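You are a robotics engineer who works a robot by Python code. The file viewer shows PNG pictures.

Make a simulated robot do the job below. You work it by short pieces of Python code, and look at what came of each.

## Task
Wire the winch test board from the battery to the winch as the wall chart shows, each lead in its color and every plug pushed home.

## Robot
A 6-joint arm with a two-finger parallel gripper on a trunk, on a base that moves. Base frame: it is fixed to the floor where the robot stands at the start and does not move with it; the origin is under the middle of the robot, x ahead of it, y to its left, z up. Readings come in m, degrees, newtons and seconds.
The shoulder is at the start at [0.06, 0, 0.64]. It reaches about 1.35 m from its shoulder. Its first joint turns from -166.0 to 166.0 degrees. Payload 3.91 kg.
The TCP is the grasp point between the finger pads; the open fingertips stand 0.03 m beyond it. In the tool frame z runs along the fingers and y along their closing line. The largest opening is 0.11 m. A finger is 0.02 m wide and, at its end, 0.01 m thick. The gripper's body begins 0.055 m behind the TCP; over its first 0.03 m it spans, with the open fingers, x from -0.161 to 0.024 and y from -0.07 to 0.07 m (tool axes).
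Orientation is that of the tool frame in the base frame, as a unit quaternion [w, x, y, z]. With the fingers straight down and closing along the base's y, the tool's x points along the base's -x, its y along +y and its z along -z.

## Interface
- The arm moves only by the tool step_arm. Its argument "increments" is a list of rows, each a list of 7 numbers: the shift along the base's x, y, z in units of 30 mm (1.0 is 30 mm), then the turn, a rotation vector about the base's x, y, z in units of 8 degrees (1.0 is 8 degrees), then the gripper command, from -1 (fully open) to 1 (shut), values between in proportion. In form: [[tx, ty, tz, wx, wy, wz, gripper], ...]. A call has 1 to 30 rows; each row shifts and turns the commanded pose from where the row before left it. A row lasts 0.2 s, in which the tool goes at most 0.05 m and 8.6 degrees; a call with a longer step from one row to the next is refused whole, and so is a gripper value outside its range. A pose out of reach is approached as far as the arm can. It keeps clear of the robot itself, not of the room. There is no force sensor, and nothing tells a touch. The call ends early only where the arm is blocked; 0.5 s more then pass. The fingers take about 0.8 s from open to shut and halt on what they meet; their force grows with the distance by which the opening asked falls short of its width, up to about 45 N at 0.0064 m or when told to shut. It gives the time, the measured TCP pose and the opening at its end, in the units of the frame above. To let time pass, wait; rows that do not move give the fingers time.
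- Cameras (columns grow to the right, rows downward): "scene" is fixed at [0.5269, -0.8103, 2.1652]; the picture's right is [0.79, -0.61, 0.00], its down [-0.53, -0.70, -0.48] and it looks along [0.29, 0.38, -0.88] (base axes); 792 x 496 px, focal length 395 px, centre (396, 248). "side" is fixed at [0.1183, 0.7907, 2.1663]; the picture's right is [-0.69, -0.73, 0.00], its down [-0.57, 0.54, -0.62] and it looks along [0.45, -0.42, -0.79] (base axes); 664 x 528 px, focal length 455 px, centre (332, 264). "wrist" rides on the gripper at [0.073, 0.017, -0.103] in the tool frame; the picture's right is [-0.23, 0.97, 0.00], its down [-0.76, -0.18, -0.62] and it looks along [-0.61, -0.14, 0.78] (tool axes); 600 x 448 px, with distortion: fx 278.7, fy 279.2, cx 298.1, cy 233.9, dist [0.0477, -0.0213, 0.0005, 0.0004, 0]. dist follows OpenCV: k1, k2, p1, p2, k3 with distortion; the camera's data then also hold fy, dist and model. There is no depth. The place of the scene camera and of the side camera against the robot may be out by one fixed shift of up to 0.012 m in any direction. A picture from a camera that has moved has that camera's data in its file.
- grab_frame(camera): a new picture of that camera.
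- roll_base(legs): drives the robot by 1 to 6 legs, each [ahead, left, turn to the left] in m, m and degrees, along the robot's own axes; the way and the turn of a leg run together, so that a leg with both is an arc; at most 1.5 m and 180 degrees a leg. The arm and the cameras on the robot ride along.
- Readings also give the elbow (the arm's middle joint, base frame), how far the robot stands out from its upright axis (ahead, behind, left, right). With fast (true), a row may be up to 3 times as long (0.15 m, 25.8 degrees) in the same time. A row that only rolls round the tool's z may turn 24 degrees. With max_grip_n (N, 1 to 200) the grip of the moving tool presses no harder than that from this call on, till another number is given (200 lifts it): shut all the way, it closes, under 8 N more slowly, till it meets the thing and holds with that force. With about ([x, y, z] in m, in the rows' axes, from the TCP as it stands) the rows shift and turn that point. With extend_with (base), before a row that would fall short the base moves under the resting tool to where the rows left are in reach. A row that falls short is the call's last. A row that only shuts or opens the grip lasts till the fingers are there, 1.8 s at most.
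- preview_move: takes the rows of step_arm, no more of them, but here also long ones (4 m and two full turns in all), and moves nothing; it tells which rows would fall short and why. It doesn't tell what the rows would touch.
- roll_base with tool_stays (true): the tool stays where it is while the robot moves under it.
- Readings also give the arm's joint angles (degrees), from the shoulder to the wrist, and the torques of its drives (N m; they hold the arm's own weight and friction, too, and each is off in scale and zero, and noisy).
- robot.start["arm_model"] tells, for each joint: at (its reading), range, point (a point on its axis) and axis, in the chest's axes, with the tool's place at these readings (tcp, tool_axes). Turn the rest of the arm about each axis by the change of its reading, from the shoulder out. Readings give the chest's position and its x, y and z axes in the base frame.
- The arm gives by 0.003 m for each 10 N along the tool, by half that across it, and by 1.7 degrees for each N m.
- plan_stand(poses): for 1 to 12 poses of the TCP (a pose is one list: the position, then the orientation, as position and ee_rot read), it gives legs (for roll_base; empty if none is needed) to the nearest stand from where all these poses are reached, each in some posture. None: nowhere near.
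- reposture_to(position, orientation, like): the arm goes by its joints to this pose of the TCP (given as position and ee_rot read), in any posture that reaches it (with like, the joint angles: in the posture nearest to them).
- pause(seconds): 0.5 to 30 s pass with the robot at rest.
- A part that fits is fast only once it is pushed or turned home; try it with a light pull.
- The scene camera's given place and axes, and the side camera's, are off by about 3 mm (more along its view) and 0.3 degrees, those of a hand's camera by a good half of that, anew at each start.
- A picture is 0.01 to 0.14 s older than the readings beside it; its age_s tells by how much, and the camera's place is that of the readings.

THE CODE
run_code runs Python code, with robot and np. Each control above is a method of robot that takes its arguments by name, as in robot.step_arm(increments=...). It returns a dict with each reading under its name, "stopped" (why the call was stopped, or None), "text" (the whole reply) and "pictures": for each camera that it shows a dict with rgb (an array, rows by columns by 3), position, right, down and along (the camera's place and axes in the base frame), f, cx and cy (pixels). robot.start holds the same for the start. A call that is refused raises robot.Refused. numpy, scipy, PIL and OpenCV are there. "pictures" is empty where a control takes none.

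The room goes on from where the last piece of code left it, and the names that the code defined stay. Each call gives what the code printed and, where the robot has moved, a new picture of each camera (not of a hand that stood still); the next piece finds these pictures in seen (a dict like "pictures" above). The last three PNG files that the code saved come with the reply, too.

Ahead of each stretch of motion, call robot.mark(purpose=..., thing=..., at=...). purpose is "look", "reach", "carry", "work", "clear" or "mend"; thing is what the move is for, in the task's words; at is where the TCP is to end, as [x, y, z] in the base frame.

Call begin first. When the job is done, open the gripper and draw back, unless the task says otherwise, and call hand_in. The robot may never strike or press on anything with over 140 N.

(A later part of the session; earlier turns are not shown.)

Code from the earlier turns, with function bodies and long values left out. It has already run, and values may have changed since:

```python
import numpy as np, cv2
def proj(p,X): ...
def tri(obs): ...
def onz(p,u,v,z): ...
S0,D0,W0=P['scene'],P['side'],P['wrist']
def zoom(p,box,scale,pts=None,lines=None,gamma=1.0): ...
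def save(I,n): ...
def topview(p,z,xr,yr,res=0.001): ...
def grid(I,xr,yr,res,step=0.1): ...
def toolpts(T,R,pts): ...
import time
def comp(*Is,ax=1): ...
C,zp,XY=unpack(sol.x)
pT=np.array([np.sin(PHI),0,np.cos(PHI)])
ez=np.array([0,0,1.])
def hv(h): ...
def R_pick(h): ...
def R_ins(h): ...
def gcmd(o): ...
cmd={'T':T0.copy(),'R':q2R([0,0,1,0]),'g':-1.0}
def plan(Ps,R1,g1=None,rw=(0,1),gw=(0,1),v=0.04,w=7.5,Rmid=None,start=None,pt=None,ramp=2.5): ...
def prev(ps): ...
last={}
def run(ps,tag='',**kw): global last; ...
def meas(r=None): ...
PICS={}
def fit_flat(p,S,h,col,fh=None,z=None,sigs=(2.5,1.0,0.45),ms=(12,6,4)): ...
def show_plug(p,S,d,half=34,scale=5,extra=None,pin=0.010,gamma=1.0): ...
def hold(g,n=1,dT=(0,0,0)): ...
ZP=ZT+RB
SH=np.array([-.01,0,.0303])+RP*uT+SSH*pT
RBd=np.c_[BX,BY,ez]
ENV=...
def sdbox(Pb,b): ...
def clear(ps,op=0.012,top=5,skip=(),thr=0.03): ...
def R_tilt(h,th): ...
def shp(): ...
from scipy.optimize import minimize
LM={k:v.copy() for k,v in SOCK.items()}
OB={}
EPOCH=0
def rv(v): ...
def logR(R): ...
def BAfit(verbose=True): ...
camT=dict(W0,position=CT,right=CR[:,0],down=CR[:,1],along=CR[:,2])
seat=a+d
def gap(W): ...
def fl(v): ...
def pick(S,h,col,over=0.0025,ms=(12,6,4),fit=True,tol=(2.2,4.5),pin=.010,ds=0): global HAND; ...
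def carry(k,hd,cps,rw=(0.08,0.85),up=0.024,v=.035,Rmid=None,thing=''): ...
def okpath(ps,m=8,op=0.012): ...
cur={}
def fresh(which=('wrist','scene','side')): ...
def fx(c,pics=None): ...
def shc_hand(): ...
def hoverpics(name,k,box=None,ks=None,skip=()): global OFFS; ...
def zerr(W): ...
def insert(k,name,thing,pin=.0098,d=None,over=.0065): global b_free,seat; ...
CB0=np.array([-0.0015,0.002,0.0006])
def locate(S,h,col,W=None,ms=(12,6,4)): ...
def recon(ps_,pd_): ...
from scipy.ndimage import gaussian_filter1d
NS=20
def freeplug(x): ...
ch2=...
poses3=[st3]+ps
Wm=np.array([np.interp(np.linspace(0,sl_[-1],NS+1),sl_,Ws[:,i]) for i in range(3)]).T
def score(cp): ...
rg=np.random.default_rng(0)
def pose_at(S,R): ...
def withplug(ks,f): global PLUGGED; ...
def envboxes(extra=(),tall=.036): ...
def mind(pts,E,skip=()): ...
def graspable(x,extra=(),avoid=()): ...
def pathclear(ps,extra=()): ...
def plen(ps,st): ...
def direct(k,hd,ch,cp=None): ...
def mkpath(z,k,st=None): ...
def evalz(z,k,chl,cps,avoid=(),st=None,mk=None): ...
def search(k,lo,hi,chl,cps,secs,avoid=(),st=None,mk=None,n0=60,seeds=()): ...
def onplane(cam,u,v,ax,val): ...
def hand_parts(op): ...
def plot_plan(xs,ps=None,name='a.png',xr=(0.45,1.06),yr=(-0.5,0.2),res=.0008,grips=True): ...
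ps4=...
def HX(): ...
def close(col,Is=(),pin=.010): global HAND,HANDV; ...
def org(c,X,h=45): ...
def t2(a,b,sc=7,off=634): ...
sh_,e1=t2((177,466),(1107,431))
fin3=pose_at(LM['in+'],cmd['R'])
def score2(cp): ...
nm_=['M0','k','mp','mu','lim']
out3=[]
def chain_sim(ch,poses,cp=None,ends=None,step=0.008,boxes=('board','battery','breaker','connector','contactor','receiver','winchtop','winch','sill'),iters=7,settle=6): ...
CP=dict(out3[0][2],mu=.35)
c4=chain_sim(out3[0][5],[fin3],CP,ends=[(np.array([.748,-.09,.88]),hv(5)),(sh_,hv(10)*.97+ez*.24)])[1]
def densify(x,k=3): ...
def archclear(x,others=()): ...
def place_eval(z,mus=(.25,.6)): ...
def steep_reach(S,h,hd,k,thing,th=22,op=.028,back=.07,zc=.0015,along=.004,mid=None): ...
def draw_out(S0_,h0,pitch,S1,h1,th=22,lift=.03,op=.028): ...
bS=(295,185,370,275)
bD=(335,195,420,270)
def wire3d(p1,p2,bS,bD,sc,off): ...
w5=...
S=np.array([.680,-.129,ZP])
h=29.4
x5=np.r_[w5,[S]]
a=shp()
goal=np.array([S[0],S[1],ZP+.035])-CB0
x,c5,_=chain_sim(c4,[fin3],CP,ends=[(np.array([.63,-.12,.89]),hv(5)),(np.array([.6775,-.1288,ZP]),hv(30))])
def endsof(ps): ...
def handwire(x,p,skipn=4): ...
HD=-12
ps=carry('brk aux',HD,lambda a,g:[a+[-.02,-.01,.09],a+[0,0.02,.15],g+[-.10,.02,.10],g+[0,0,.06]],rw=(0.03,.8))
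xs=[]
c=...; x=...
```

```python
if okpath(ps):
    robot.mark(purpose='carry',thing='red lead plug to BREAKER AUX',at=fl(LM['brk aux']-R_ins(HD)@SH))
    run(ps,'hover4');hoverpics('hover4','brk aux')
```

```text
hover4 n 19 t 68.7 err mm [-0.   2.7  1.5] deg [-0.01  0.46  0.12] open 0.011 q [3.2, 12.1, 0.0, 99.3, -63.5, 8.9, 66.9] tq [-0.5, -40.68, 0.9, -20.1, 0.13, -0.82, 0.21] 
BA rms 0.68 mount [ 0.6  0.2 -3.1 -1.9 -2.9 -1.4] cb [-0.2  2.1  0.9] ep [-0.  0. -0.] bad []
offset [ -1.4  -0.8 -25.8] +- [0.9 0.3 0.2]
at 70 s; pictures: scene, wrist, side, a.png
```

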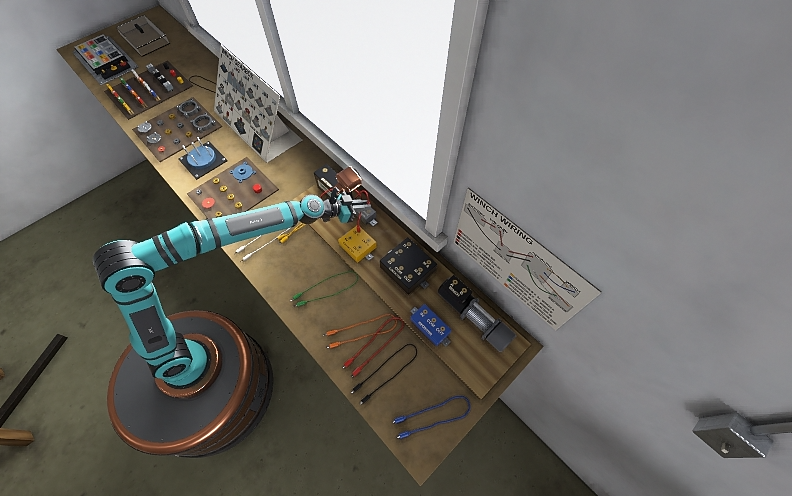

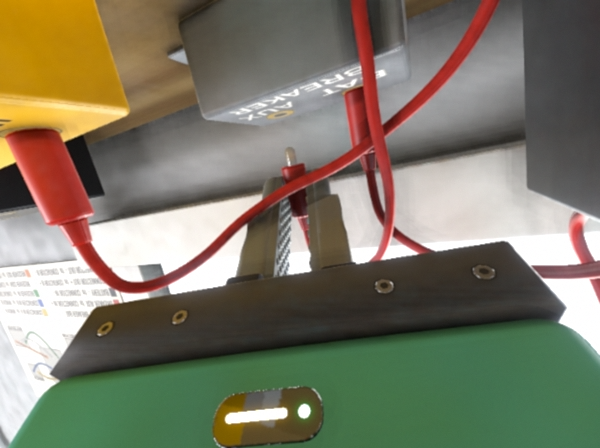

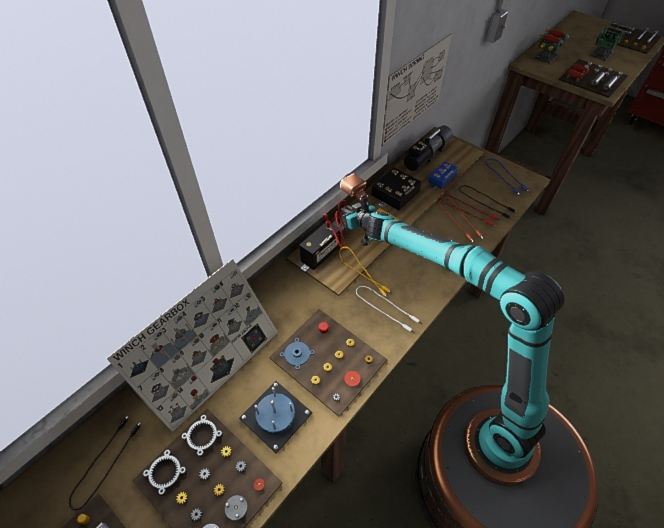

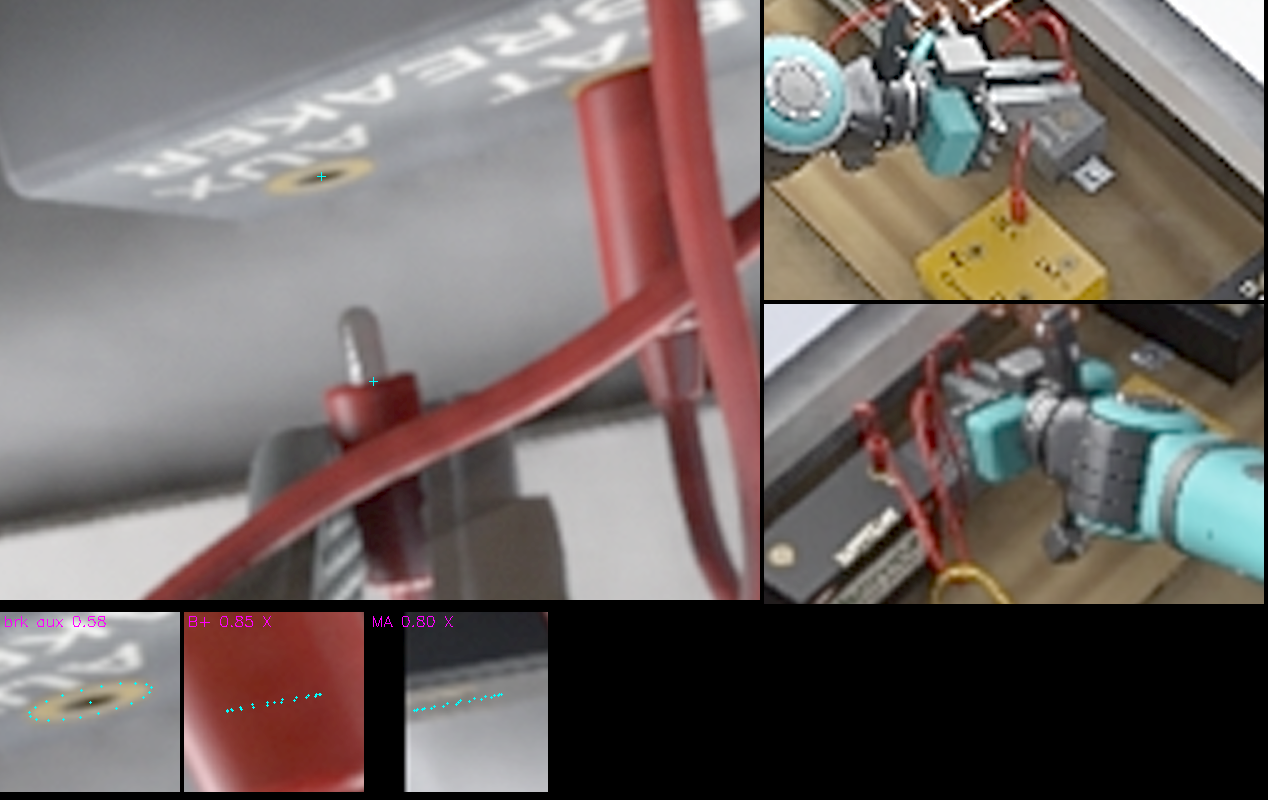

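```python
PCOL={'bat+':'red','brk bat':'red','brk aux':'red','in+':'red','out+':'red','B+':'red','bat-':'black','in-':'black','out-':'black','B-':'black','MA':'yellow','wA':'yellow','MB':'blue','wB':'blue','IN':'green','rIN':'green','COM':'white','rCOM':'white','OUT':'orange','rOUT':'orange'}
def plug_px(cam,k,rad=5):
    """edge fit of a seated plug's outline; returns the socket's pixel"""
    X=LM[k];im=cv2.GaussianBlur(cam['rgb'].astype(np.float32),(0,0),.7);im=np.sqrt(im+8)*16
    d=X-cam['position'];d[2]=0;D=np.linalg.norm(d);d/=D;l=np.cross(ez,d);r=.0061;a=np.arcsin(r/D);P_=[];N_=[]
    for sg in(1,-1):
        n=sg*l*np.cos(a)-d*np.sin(a)
        for z in np.linspace(.002,.025,14): P_.append(X+n*r+ez*z);N_.append(n)
    for t in np.linspace(-1,1,9): P_.append(X+r*(-d*np.cos(t)+l*np.sin(t)));N_.append(-ez)
    P_=np.array(P_);uv=proj(cam,P_);n2=proj(cam,P_+np.array(N_)*1e-4)-uv;n2/=np.linalg.norm(n2,axis=1)[:,None]
    def samp(q): q=q.astype(np.float32)[None];return cv2.remap(im,q[...,0],q[...,1],cv2.INTER_CUBIC,borderMode=cv2.BORDER_REPLICATE)[0]
    def cost(s_): g=np.linalg.norm(samp(uv+s_+n2*.7)-samp(uv+s_-n2*.7),axis=1);return -np.log1p(g/8).mean()
    g=np.arange(-rad,rad+.1,.5);b=min((cost(np.array([x,y])),x,y) for x in g for y in g)
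    so=minimize(cost,b[1:],method='Nelder-Mead',options={'xatol':.03,'fatol':1e-4,'initial_simplex':np.array(b[1:])+np.array([[0,0],[.3,0],[0,.3]])})
    c=proj(cam,X+ez*.013)[0]+so.x;hf=max(20,np.ptp(uv,axis=0).max()*.7);sc=90/hf;I=zoom(cam,(*(c-hf),*(c+hf)),sc,None,None,.6)
    for q in uv+so.x: cv2.circle(I,tuple(((q-c+hf)*sc).round().astype(int).tolist()),1,(0,255,255),-1)
    cv2.putText(I,'%s %.2f'%(k,-so.fun),(3,14),0,.5,(255,0,255),1)
    return proj(cam,X)[0]+so.x,-so.fun,so.x,I
tl=[]
for k in('in+','brk bat'):
    uv,q,dd,I=plug_px(PICS['hover4']['cam'],k);print(k,uv,q,dd);tl.append(cv2.resize(I,None,fx=2,fy=2));OB[('hover4',k)]=(uv,.7)
save(comp(*tl),'a.png');OFFS=BAfit();print(OFFS('hover4','brk aux',shc_hand()))
```

```text
in+ [ 34.9483 133.5106] 1.6568477153778076 [7.0691 2.1554]
brk bat [361.5682  88.5819] 1.34224271774292 [ 3.2376 -0.128 ]
BA rms 0.75 mount [ 0.4 -0.3 -3.6 -1.3 -3.9 -1.4] cb [-0.2  2.1  0.8] ep [-0.  0. -0.] bad [(('hover4', 'brk bat'), [-4.2, 0.4])]
(array([ 0.0002, -0.001 , -0.0261]), array([0.0005, 0.0003, 0.0002]))
at 70 s; pictures: a.png
```

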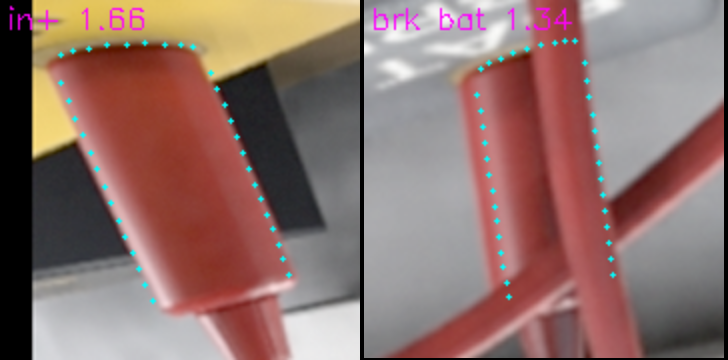

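```python
OB[('hover4','brk bat')]=(np.array([358.4,88.9]),.6);OB[('hover4','in+')]=(np.array([34.4,133.4]),1.0)
OFFS=BAfit();print(OFFS('hover4','brk aux',shc_hand()))
insert('brk aux','hover4','red plug in BREAKER AUX')
```

```text
BA rms 0.7 mount [ 0.5 -0.2 -3.8 -1.4 -3.6 -1.4] cb [-0.2  2.1  0.8] ep [-0.  0. -0.] bad []
(array([-0.0001, -0.0011, -0.0261]), array([0.0005, 0.0002, 0.0002]))
half n 6 t 72.6 err mm [-0.7  2.   3.3] deg [ 0.   -0.37  0.18] open 0.0113 q [3.4, 12.7, 0.0, 101.1, -83.4, 7.7, 87.0] tq [1.91, -33.05, 1.11, -14.0, 0.1, 0.54, 0.32] 
lag 3.6
home n 4 t 73.6 err mm [-1.   3.3  7.4] deg [-0.29 -0.69  0.16] open 0.0113 q [3.3, 12.9, 0.0, 101.6, -90.8, 7.9, 94.3] tq [-0.66, -29.37, 1.05, -10.16, 0.5, -0.07, 0.28] 
gap 1.2
pull n 4 t 74.5 err mm [-0.5  3.2 -0.2] deg [0.03 0.2  0.03] open 0.0113 q [3.3, 12.8, 0.0, 101.2, -81.3, 7.9, 84.8] tq [0.33, -44.18, 0.72, -21.41, -0.31, -0.07, 0.48] 
gap in pull 0.9
at 75 s; pictures: scene, wrist, side, a.png
```

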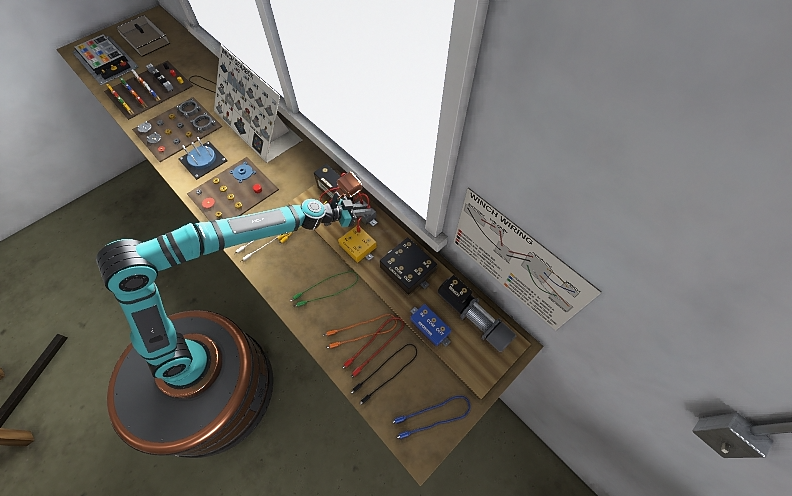

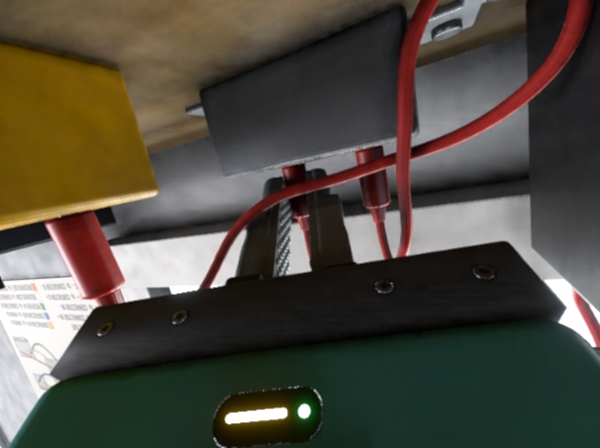

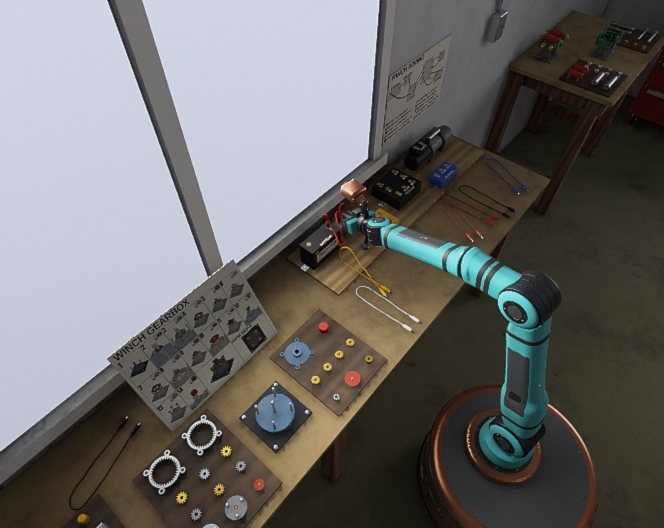

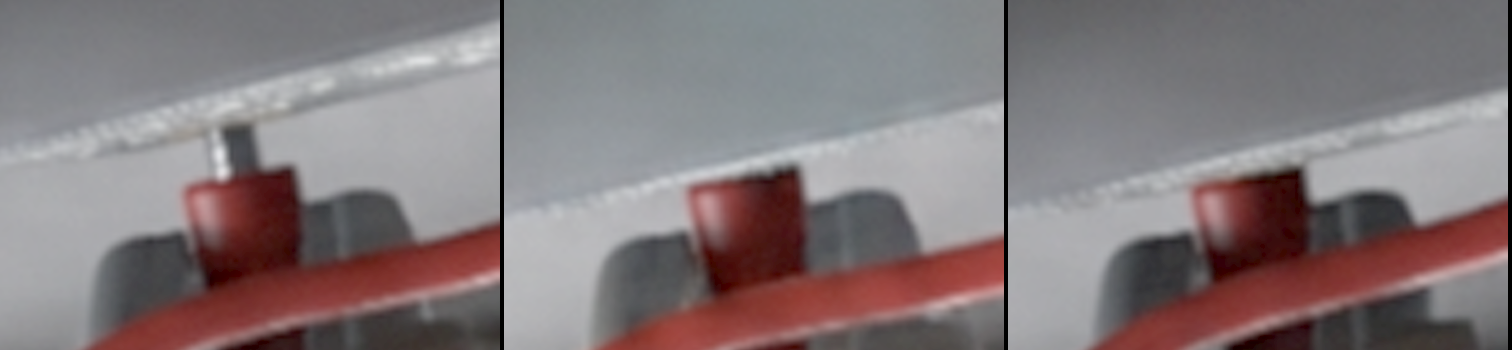

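```python
W=cur['wrist'];save(zoom(dict(camT,rgb=W['rgb']),(255,135,400,190),10,None,None,.55),'a.png')
```

```text
at 75 s; pictures: a.png
```

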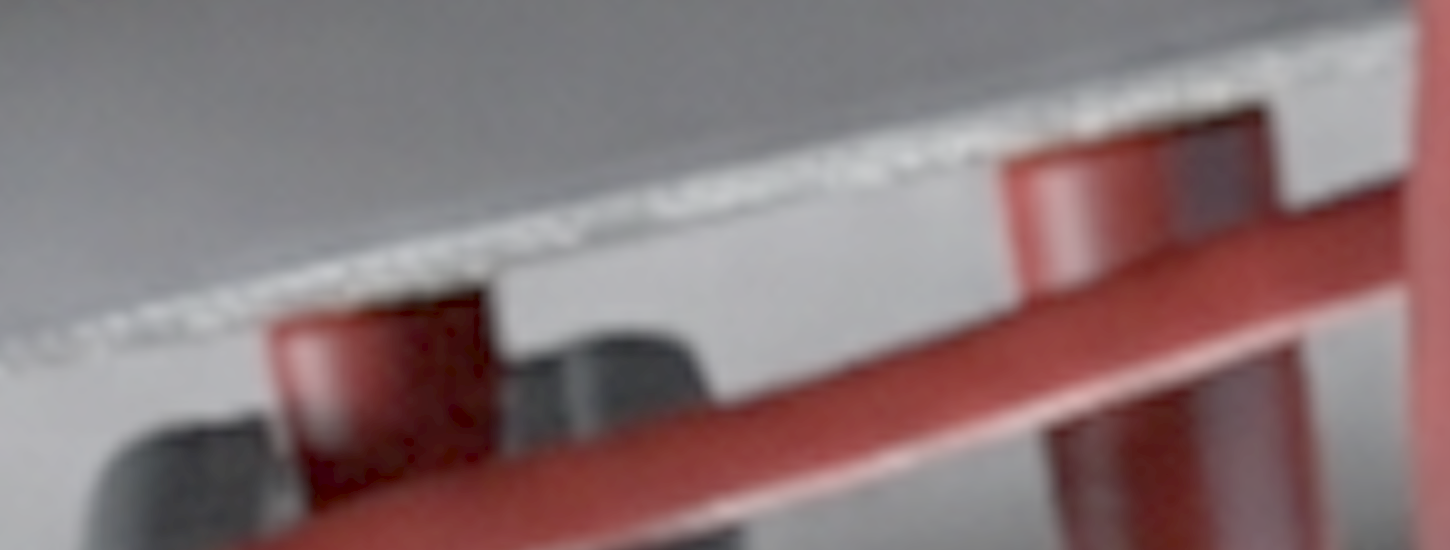

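```python
robot.mark(purpose='work',thing='push home red plug in BREAKER AUX',at=fl(cmd['T']))
ps=plan([seat+[0,0,-.0095]],cmd['R'],v=.005,ramp=1);ps+=ps[-1:]
run(ps,'home');fresh(['wrist']);Wa=cur['wrist'];print((zerr(Wa)[2]-b_free-.0095)*1e3)
run(plan([seat+[0,0,.001]],cmd['R'],v=.007,ramp=1),'ease');fresh();Wb=cur['wrist'];print((zerr(Wb)[2]-b_free+.001)*1e3)
save(comp(*[zoom(dict(camT,rgb=w['rgb']),(255,138,400,178),9,None,None,.55) for w in(W,Wa,Wb)],ax=0),'a.png')
```

```text
home n 5 t 75.7 err mm [-1.   3.3 10.3] deg [-0.3  -0.85  0.16] open 0.0113 q [3.3, 12.9, 0.0, 101.6, -91.9, 7.8, 95.4] tq [-0.29, -25.97, 1.22, -8.61, 0.54, -0.03, 0.23] 
-0.0408579908140385
ease n 3 t 76.6 err mm [-0.5  3.1  0.3] deg [0.06 0.2  0.19] open 0.0112 q [3.4, 12.8, 0.0, 101.2, -81.6, 7.7, 85.2] tq [1.95, -41.83, 0.93, -21.31, -0.28, 0.16, 0.41] 
0.8745145815812752
at 77 s; pictures: scene, wrist, side, a.png
```

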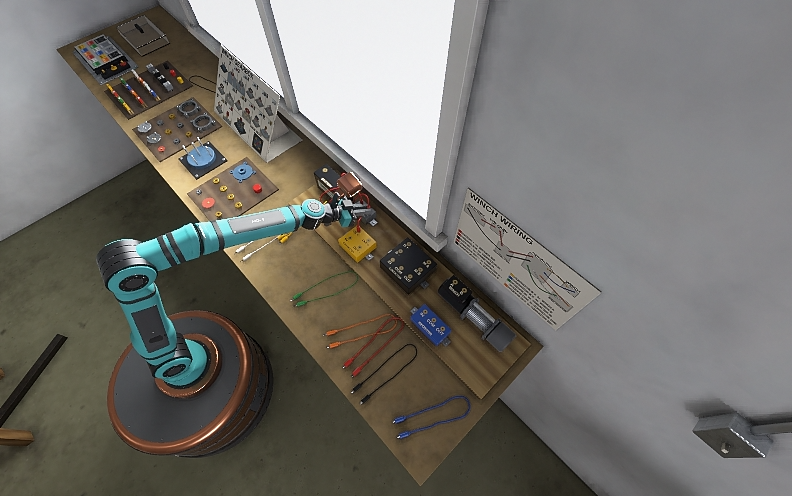

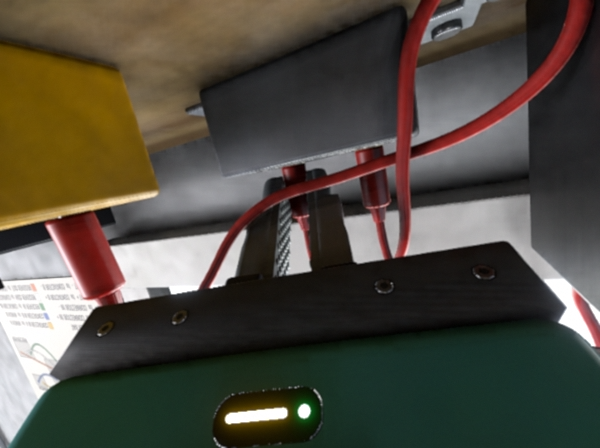

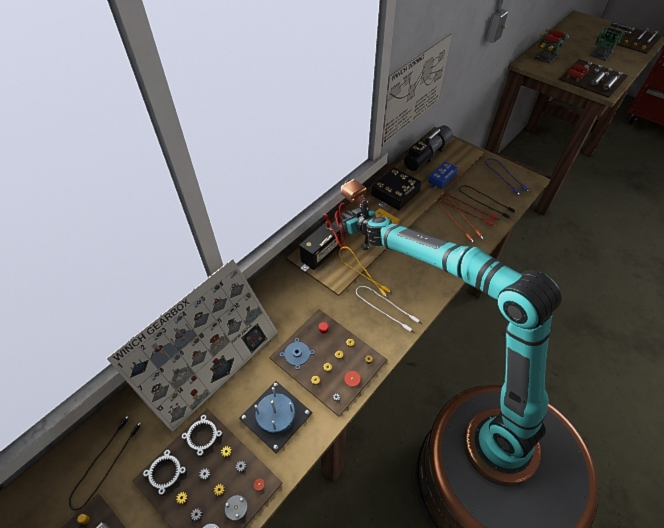

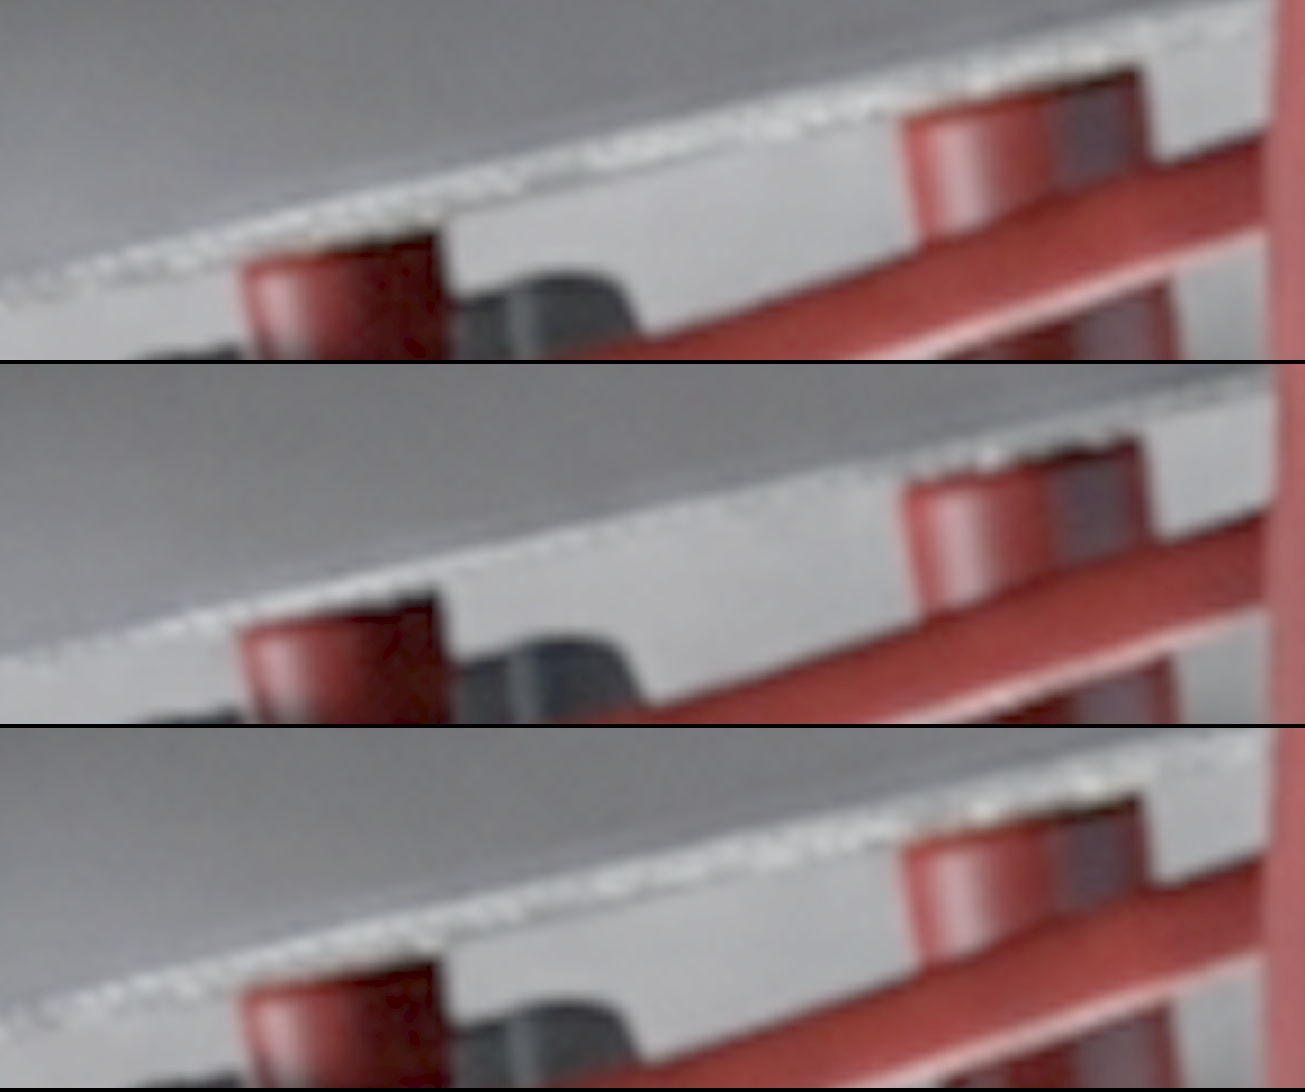

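```python
for uv in[(66,337),(0,420),(30,435),(0,375)]: print(uv,onz(C['S'],*uv,0),onz(C['S'],*uv,.4))
sb2=lambda x,y:(50+x/5,y/5)
for k,a,b in[('sign bl',sb2(820,552),(172,431)),('sign tl',sb2(855,215),(107,361)),('sign tr',sb2(1148,478),(233,260)),('sign br',sb2(1085,812),(277,337)),('cap',sb2(650,398),(83,519)),('pin',sb2(713,716),(274,392))]:
    X,e=tri([(C['S'],*a),(C['D'],*b)]);print(k,X,X@RBd,e)
D_=dict(C['D'],rgb=D0['rgb'])
for S_ in[(.853,.905),(.813,.89)]: print(fit_flat(D_,S_,112,'black',sigs=(1.2,.6,.4),ms=(4,3,3)))
xr=(0.62,0.95);yr=(0.78,1.2);I=topview(D_,ZP,xr,yr,.0005);save(grid((255*(I/255.)**.6).astype(np.uint8),xr,yr,.0005,.05),'a.png')
xr=(0.45,0.86);yr=(-0.9,-0.15);I=topview(dict(C['S'],rgb=S0['rgb']),ZP,xr,yr,.0006);save(grid((255*(I/255.)**.7).astype(np.uint8),xr,yr,.0006,.05),'b.png')
```

```text
(66, 337) [-0.5426  0.7773  0.    ] [-0.3435  0.4828  0.4   ]
(0, 420) [-0.9284  0.5392  0.    ] [-0.6579  0.2887  0.4   ]
(30, 435) [-0.8262  0.3754  0.    ] [-0.5747  0.1551  0.4   ]
(0, 375) [-0.8787  0.777   0.    ] [-0.6175  0.4825  0.4   ]
sign bl [0.735  0.822  0.8678] [0.8149 0.7428 0.8678] [1.0, 1.0]
sign tl [0.8833 0.8423 1.1226] [0.9646 0.7478 1.1226] [6.8, 6.8]
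sign tr [0.9265 0.4232 1.1215] [0.9648 0.3266 1.1215] [2.1, 2.1]
sign br [0.7787 0.4147 0.8494] [0.8169 0.3331 0.8494] [5.9, 5.9]
cap [0.6924 1.0971 0.8804] [0.8006 1.0209 0.8804] [1.5, 1.5]
pin [0.5763 0.5621 0.9826] [0.6306 0.5004 0.9826] [5.3, 5.3]
(array([0.8558, 0.9003, 0.866 ]), np.float64(113.34452291175913), 0.7142947460226644)
(array([0.8143, 0.8837, 0.866 ]), np.float64(113.52450336954168), 0.5720402497204483)
at 77 s; pictures: a.png, b.png
```

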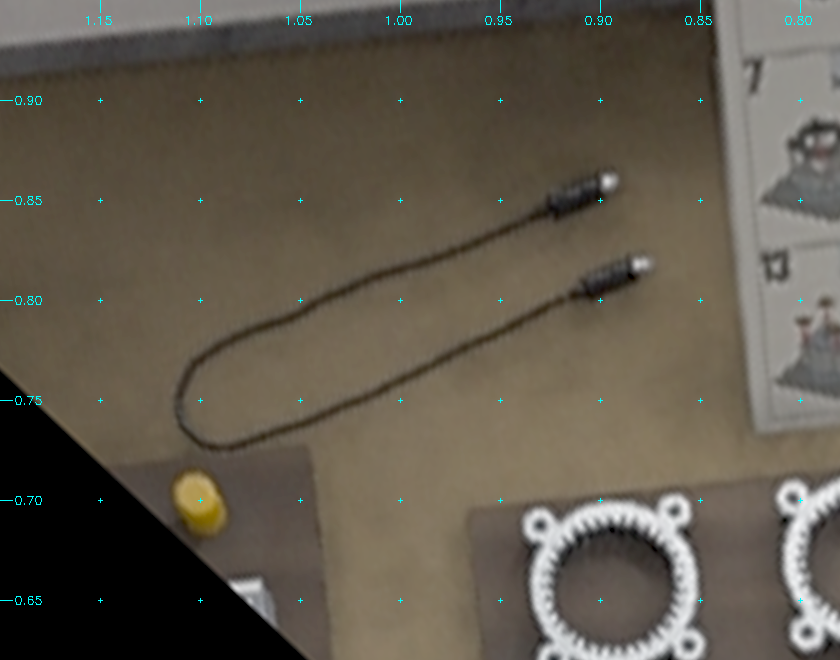

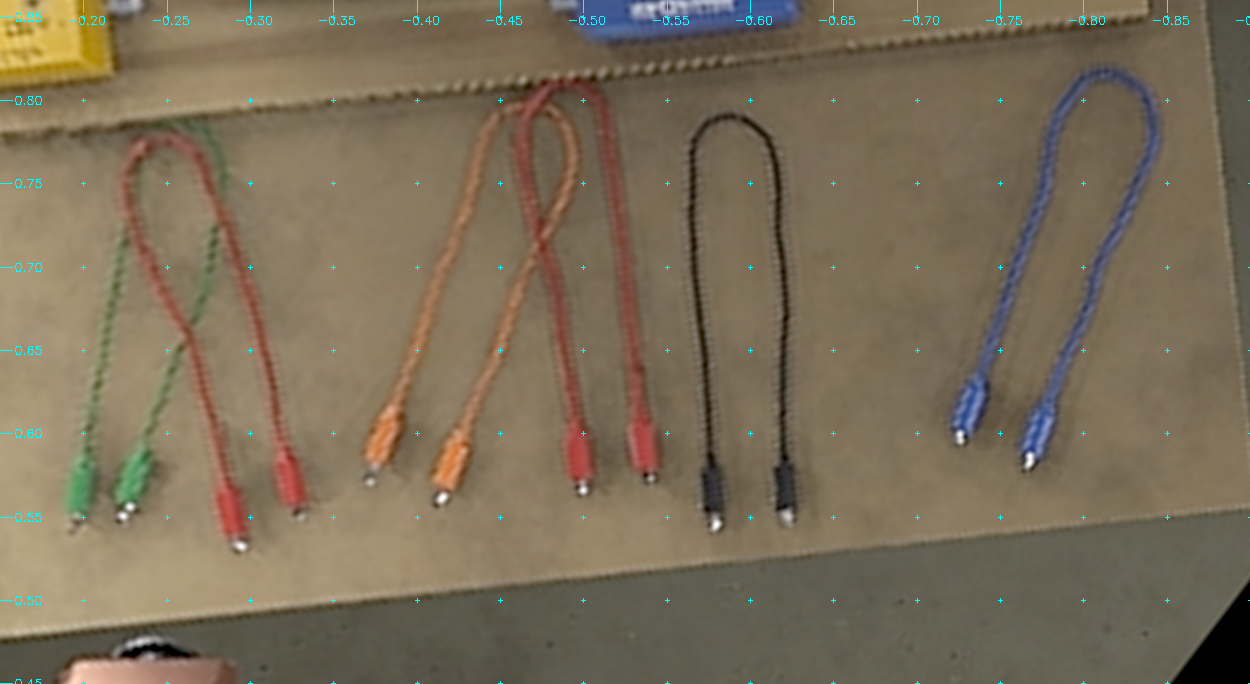

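```python
for i in range(13):
    f0,f1=i/13,(i+1)/13;ENV['sign%d'%i]=(.812+.15*f0,.822+.15*f1,.328,.749,.86+.265*f0,.86+.265*f1)
ENV.update(tray1=(.47,.775,.17,.42,.86,.895),gearbox=(.54,.72,.42,.61,.86,.99),tray2=(.48,.795,.62,.90,.86,.888),fusetray=(.5,.835,.96,1.2,.86,.867),fuses=(.5,.815,.995,1.2,.86,.90))
print(proj(C['D'],[[-.34,.48,.4],[-.44,.63,.2],[-.54,.78,0],[-.3,.62,0]]))
KF={'front':(np.array([.8143,.8837,ZP]),113.5),'back':(np.array([.8558,.9003,ZP]),113.3)}
for k,(S_,h_) in KF.items():
    R=R_pick(h_);print(k,clear([{'T':S_-R@SH,'R':R,'g':0}],.028,6),clear([{'T':S_-R@SH+[0,0,.04],'R':R,'g':0}],.028,3))
def ikq(p,base=(0,0)):
    """J2, J3, J5 and the wrist distance, for a base at base with heading 0"""
    w=p['T']-p['R'][:,2]*.205-np.array([base[0]+.0615,base[1],.64]);r=np.hypot(w[0],w[1]);D=np.linalg.norm(w);a,b=.5946,.5492
    if D>a+b-.003: return None
    el=np.arctan2(w[2],r)+np.arccos((a*a+D*D-b*b)/(2*a*D));E=np.r_[w[:2]/r*a*np.cos(el),a*np.sin(el)];f=(w-E)/b
    return round(90-np.degrees(el)),round(np.degrees(np.arccos(f@p['R'][:,2]))),round(D,3)
print(ikq(cmd),last['joint angles'])
for b in[(0,.5),(0,.6),(0.03,.65),(0.03,.75)]:
    print(b,[ikq(pose_at(S_,R_pick(h_)),b) for S_,h_ in KF.values()],ikq(pose_at(np.array([.72,.92,1.36]),R_tilt(60,55)),b))
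# refit the wire model
def score3(cp):
    x,c,_=chain_sim(ch2,poses3,cp,step=.015,iters=5);e=np.sqrt(((x[:-1]-Wm)**2).sum(1).mean())
    y,c,_=chain_sim(c,[poses3[-1]]+ps4+[fin3],cp,step=.015,iters=5);e2=np.linalg.norm(y[-1]-sh_)
    v,c,_=chain_sim(c4,[fin3],cp,ends=[(np.array([.70,-.11,.89]),hv(10)),(np.array([.66,-.128,ZP]),hv(28))],iters=5,settle=2)
    v,c,_=chain_sim(c,[fin3],cp,iters=5,settle=25);e3=np.sqrt(((v[:-1]-w5)**2).sum(1).mean())
    return e+.2*e2+e3,(e,e2,e3),y,v
lo_=np.log([.0003,4e-4,.03,.15,.45]);hi_=np.log([.02,4e-3,.6,1.2,1.5])
out4=[];t=time.time()
while time.time()-t<150:
    if len(out4)<60: z=rg.uniform(lo_,hi_) if len(out4)>5 else out3[len(out4)][1]
    else: z=np.clip(sorted(out4,key=lambda o:o[0])[rg.integers(8)][1]+rg.normal(0,.09,5)*(hi_-lo_),lo_,hi_)
    cp=dict(zip(nm_,np.exp(z)),al=1);sc_,es,y,v=score3(cp);out4.append((sc_,z,cp,es,y,v))
out4.sort(key=lambda o:o[0]);print(len(out4))
for sc_,z,cp,es,y,v in out4[:30:3]: print(np.round(es,3),{k:round(float(v),4) for k,v in cp.items()},freeplug(y),freeplug(v))
```

```text
[[518.0651 676.3844]
 [497.7177 748.8831]
 [478.7978 816.2955]
 [448.6834 690.9524]]
front [(('fingers', 'table'), 0, 0), (('housing', 'fuses'), 8, 0), (('housing', 'fusetray'), 12, 0), (('housing', 'table'), 19, 0), (('camera', 'sign7'), 20, 0), (('camera', 'sign6'), 21, 0)] [(('housing', 'fuses'), 24, 0), (('camera', 'sign8'), 27, 0), (('camera', 'sign9'), 27, 0)]
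back [(('fingers', 'table'), 0, 0), (('body', 'sill'), 5, 0), (('housing', 'table'), 19, 0), (('fingers', 'sill'), 23, 0), (('camera', 'sign7'), 27, 0), (('housing', 'fusetray'), 27, 0)] [(('body', 'sill'), 5, 0), (('fingers', 'sill'), 19, 0), (('camera', 'sign9'), 27, 0)]
(18, 10, np.float64(0.797)) [3.4, 12.8, 0.0, 101.2, -81.6, 7.7, 85.2]
(0, 0.5) [(32, 88, np.float64(0.964)), (37, 91, np.float64(1.004))] (15, 75, np.float64(1.066))
(0, 0.6) [(27, 83, np.float64(0.918)), (31, 85, np.float64(0.957))] (11, 78, np.float64(1.047))
(0.03, 0.65) [(22, 80, np.float64(0.874)), (26, 82, np.float64(0.914))] (7, 80, np.float64(1.025))
(0.03, 0.75) [(18, 76, np.float64(0.841)), (22, 78, np.float64(0.88))] (6, 86, np.float64(1.019))
512
[0.01  0.037 0.013] {'M0': 0.0003, 'k': 0.0013, 'mp': 0.1884, 'mu': 0.6979, 'lim': 0.5018, 'al': 1.0} (array([ 0.748, -0.156,  0.866]), 32, 6) (array([ 0.679, -0.125,  0.866]), 24, 0)
[0.01  0.04  0.013] {'M0': 0.0003, 'k': 0.0013, 'mp': 0.1891, 'mu': 0.7024, 'lim': 0.5115, 'al': 1.0} (array([ 0.749, -0.158,  0.866]), 34, 6) (array([ 0.679, -0.126,  0.866]), 23, 0)
[0.01  0.037 0.014] {'M0': 0.0003, 'k': 0.0013, 'mp': 0.1537, 'mu': 0.8643, 'lim': 0.4871, 'al': 1.0} (array([ 0.752, -0.155,  0.872]), 31, 3) (array([ 0.677, -0.126,  0.866]), 22, 0)
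[0.008 0.038 0.015] {'M0': 0.0003, 'k': 0.0012, 'mp': 0.1437, 'mu': 0.7006, 'lim': 0.4957, 'al': 1.0} (array([ 0.748, -0.157,  0.866]), 33, 5) (array([ 0.684, -0.126,  0.866]), 23, 0)
[0.009 0.038 0.015] {'M0': 0.0004, 'k': 0.0014, 'mp': 0.1807, 'mu': 0.6882, 'lim': 0.577, 'al': 1.0} (array([ 0.748, -0.156,  0.866]), 32, 6) (array([ 0.682, -0.125,  0.866]), 26, 1)
[0.009 0.036 0.016] {'M0': 0.0003, 'k': 0.0011, 'mp': 0.1142, 'mu': 0.8089, 'lim': 0.4943, 'al': 1.0} (array([ 0.748, -0.154,  0.866]), 30, 5) (array([ 0.68 , -0.127,  0.866]), 21, 0)
[0.009 0.038 0.015] {'M0': 0.0004, 'k': 0.0013, 'mp': 0.212, 'mu': 0.5491, 'lim': 0.5521, 'al': 1.0} (array([ 0.748, -0.156,  0.866]), 32, 6) (array([ 0.686, -0.124,  0.865]), 27, 1)
[0.009 0.04  0.015] {'M0': 0.0004, 'k': 0.0014, 'mp': 0.1874, 'mu': 0.6509, 'lim': 0.5466, 'al': 1.0} (array([ 0.749, -0.158,  0.866]), 34, 6) (array([ 0.684, -0.124,  0.866]), 27, 1)
[0.011 0.038 0.014] {'M0': 0.0003, 'k': 0.0013, 'mp': 0.1351, 'mu': 0.7982, 'lim': 0.4709, 'al': 1.0} (array([ 0.748, -0.156,  0.866]), 32, 5) (array([ 0.678, -0.126,  0.866]), 23, 0)
[0.01  0.035 0.016] {'M0': 0.0003, 'k': 0.0014, 'mp': 0.2115, 'mu': 0.5871, 'lim': 0.5902, 'al': 1.0} (array([ 0.748, -0.153,  0.866]), 30, 6) (array([ 0.683, -0.124,  0.865]), 27, 1)
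at 77 s; pictures: none, as the robot has not moved
```

```python
ENS=[out4[i][2] for i in(0,6,18,27)];ENS[2]=dict(ENS[2],mu=.4);CP=ENS[0]
def mind(pts,E,skip=()):
    Pb=pts@RBd;lo,hi=Pb.min(0)-.04,Pb.max(0)+.04;m=.04
    for k,b in E.items():
        if k in skip or b[0]>hi[0] or b[2]>hi[1] or b[4]>hi[2] or b[1]<lo[0] or b[3]<lo[1] or b[5]<lo[2]: continue
        m=min(m,sdbox(Pb,b).min())
    return m
def clear(ps,op=0.012,top=5,skip=(),thr=0.03):
    H=hand_parts(op);best={};E=envboxes();E['table']=ENV['table']
    for i,p in enumerate(ps):
        for hn,pts in H.items():
            Pb=toolpts(p['T'],p['R'],pts)@RBd;lo,hi=Pb.min(0)-thr,Pb.max(0)+thr
            for en,b in E.items():
                if b[0]>hi[0] or b[2]>hi[1] or b[4]>hi[2] or b[1]<lo[0] or b[3]<lo[1] or b[5]<lo[2]: continue
                d=sdbox(Pb,b).min()
                if d<best.get((hn,en),(thr,0))[0]: best[(hn,en)]=(d,i)
    return [(k,round(v[0]*1e3),v[1]) for k,v in sorted(best.items(),key=lambda kv:kv[1][0])[:top]]
p0=hold(gcmd(.021),1);a=shp();goal=np.array([.58,.30,1.09])
ps=plan([a-.10*hv(-12)+[0,0,.02],a-.22*hv(-12)+[0,0,.05],np.array([.62,.0,1.08]),goal],R_pick(113.5),gcmd(.028),rw=(.25,1),gw=(.3,.5),start=p0[-1],Rmid=R_tilt(25,10))
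print(len(ps),clear(ps,.021),prev(p0+ps))
if prev(p0+ps)=='every row is in reach':
    robot.mark(purpose='clear',thing='red plug in BREAKER AUX',at=fl(ps[4]['T']));run(p0,'open')
    robot.mark(purpose='reach',thing='far black lead',at=fl(KF['front'][0]-R_pick(113.5)@SH));run(ps,'travel');fresh()
    save(comp(zoom(fx('S'),(295,145,385,255),6,gamma=.7),zoom(fx('D'),(305,180,405,290),6,gamma=.55)),'a.png')
```

```text
29 [(('fingers', 'plug brk aux'), 2, 0), (('fingers', 'breaker'), 4, 0), (('fingers', 'plug brk bat'), 7, 0), (('body', 'plug in+'), 10, 0), (('camera', 'board'), 21, 0)] every row is in reach
open n 1 t 77.1 err mm [-1.3  1.2  0.4] deg [0.06 0.2  0.19] open 0.0215 q [3.5, 12.8, 0.0, 101.1, -80.2, 7.6, 83.7] tq [-0.68, -40.18, 0.98, -20.03, -0.04, -0.21, 0.4] 
travel n 29 t 84.5 err mm [-3.3  1.2  0.6] deg [-0.14  0.08 -0.03] open 0.0271 q [-40.7, 2.7, 0.0, 84.3, -24.3, 99.9, -75.5] tq [-0.68, -29.16, 0.71, -19.2, -0.24, 0.05, 0.29]
at 84 s; pictures: scene, wrist, side, a.png
```

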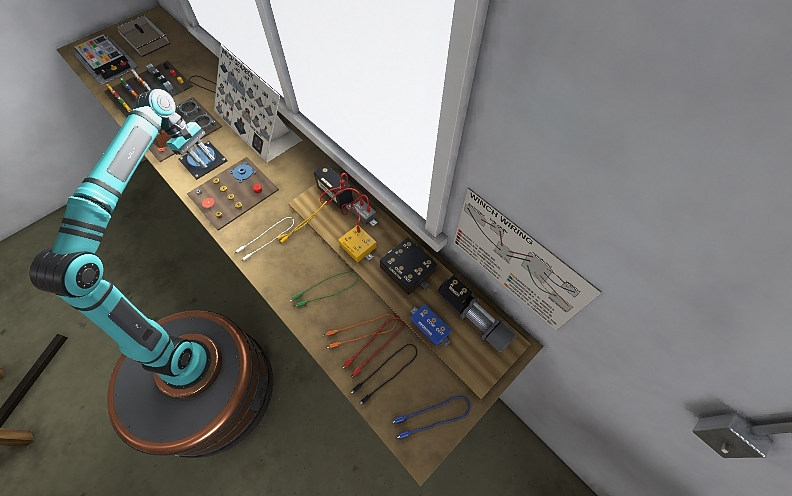

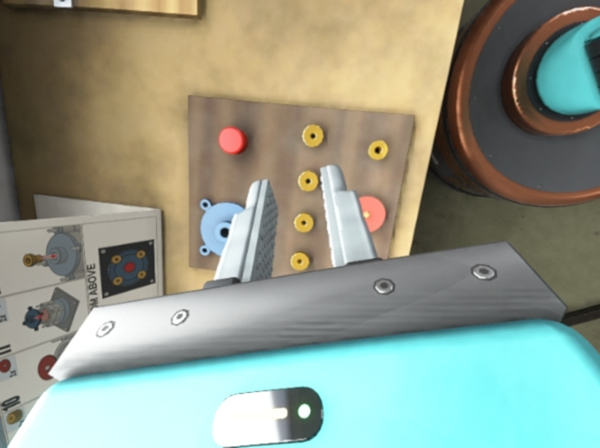

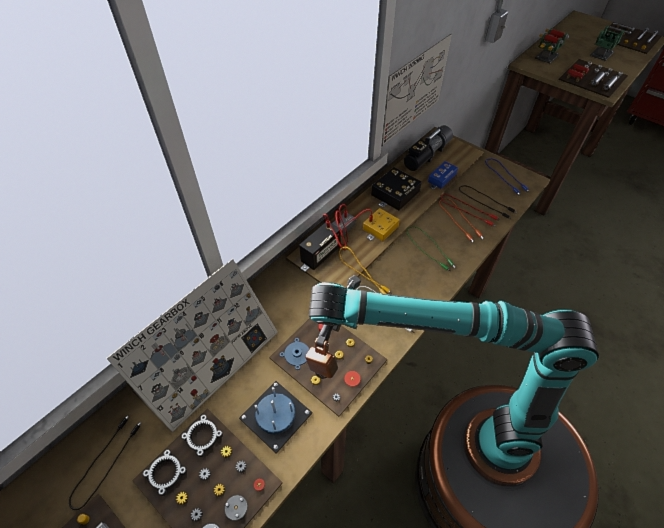

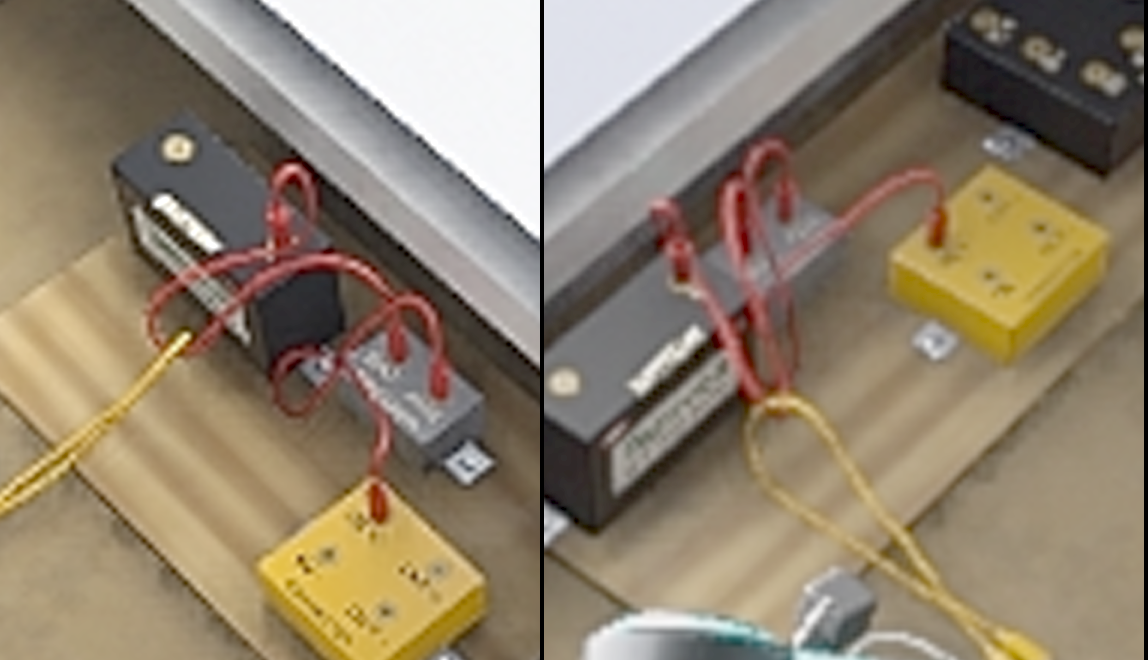

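```python
def roll(legs):
    global last,EPOCH,BASE
    T0_,R0_=meas();b0=last['robot x, y, heading'];r=robot.roll_base(legs=legs);last=r;EPOCH+=1;b1=r['robot x, y, heading'];BASE=b1[:2]
    E=rv([0,0,np.radians(b1[2]-b0[2])]);Tp=E@(cmd['T']-[b0[0],b0[1],0])+[b1[0],b1[1],0];Rp=E@cmd['R']
    T,R=meas();print(r['stopped'],b1,'pred-meas',((Tp+CB0-T)*1e3).round(1),np.degrees(logR(Rp@R.T)).round(2))
    cmd['T']=Tp;cmd['R']=Rp;return r
roll([[0,0.5,0]])
S,h=KF['front'];a=shp();goal=np.array([S[0],S[1],ZP+.045])-CB0
ps=plan([np.array([.66,.94,1.08]),goal+[-.01,.04,.10],goal],R_pick(h),gcmd(.028),v=.035);print(len(ps),clear(ps,.028))
if okpath(ps,15,.028):
    run(ps,'pre');fresh();S,h,e,cam,T,R=locate(S,h,'black');print(S,h,e)
    save(comp(show_plug(cam,S,hv(h),60,5,gamma=.7),zoom(fx('D'),(60,370,200,490),5,gamma=.55)),'a.png')
```

```text
None [0.0014, 0.504, 0.4] pred-meas [ 2.5  9.6 -0.1] [0.11 0.04 0.34]
13 [(('camera', 'sign9'), 25, 12), (('camera', 'sign8'), 27, 12), (('housing', 'fuses'), 29, 12), (('camera', 'sign10'), 30, 12)]
pre n 13 t 90.5 err mm [-4.5 -7.3 -1.5] deg [-0.33  0.31 -0.35] open 0.0271 q [-33.8, 26.0, 0.0, 71.6, -24.6, 87.8, -76.9] tq [-0.67, -53.57, 0.86, -19.45, -0.25, -0.14, 0.26] 
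[0.8146 0.8871 0.866 ] 113.0147367346937 0.5815841800584295
at 90 s; pictures: scene, wrist, side, a.png
```

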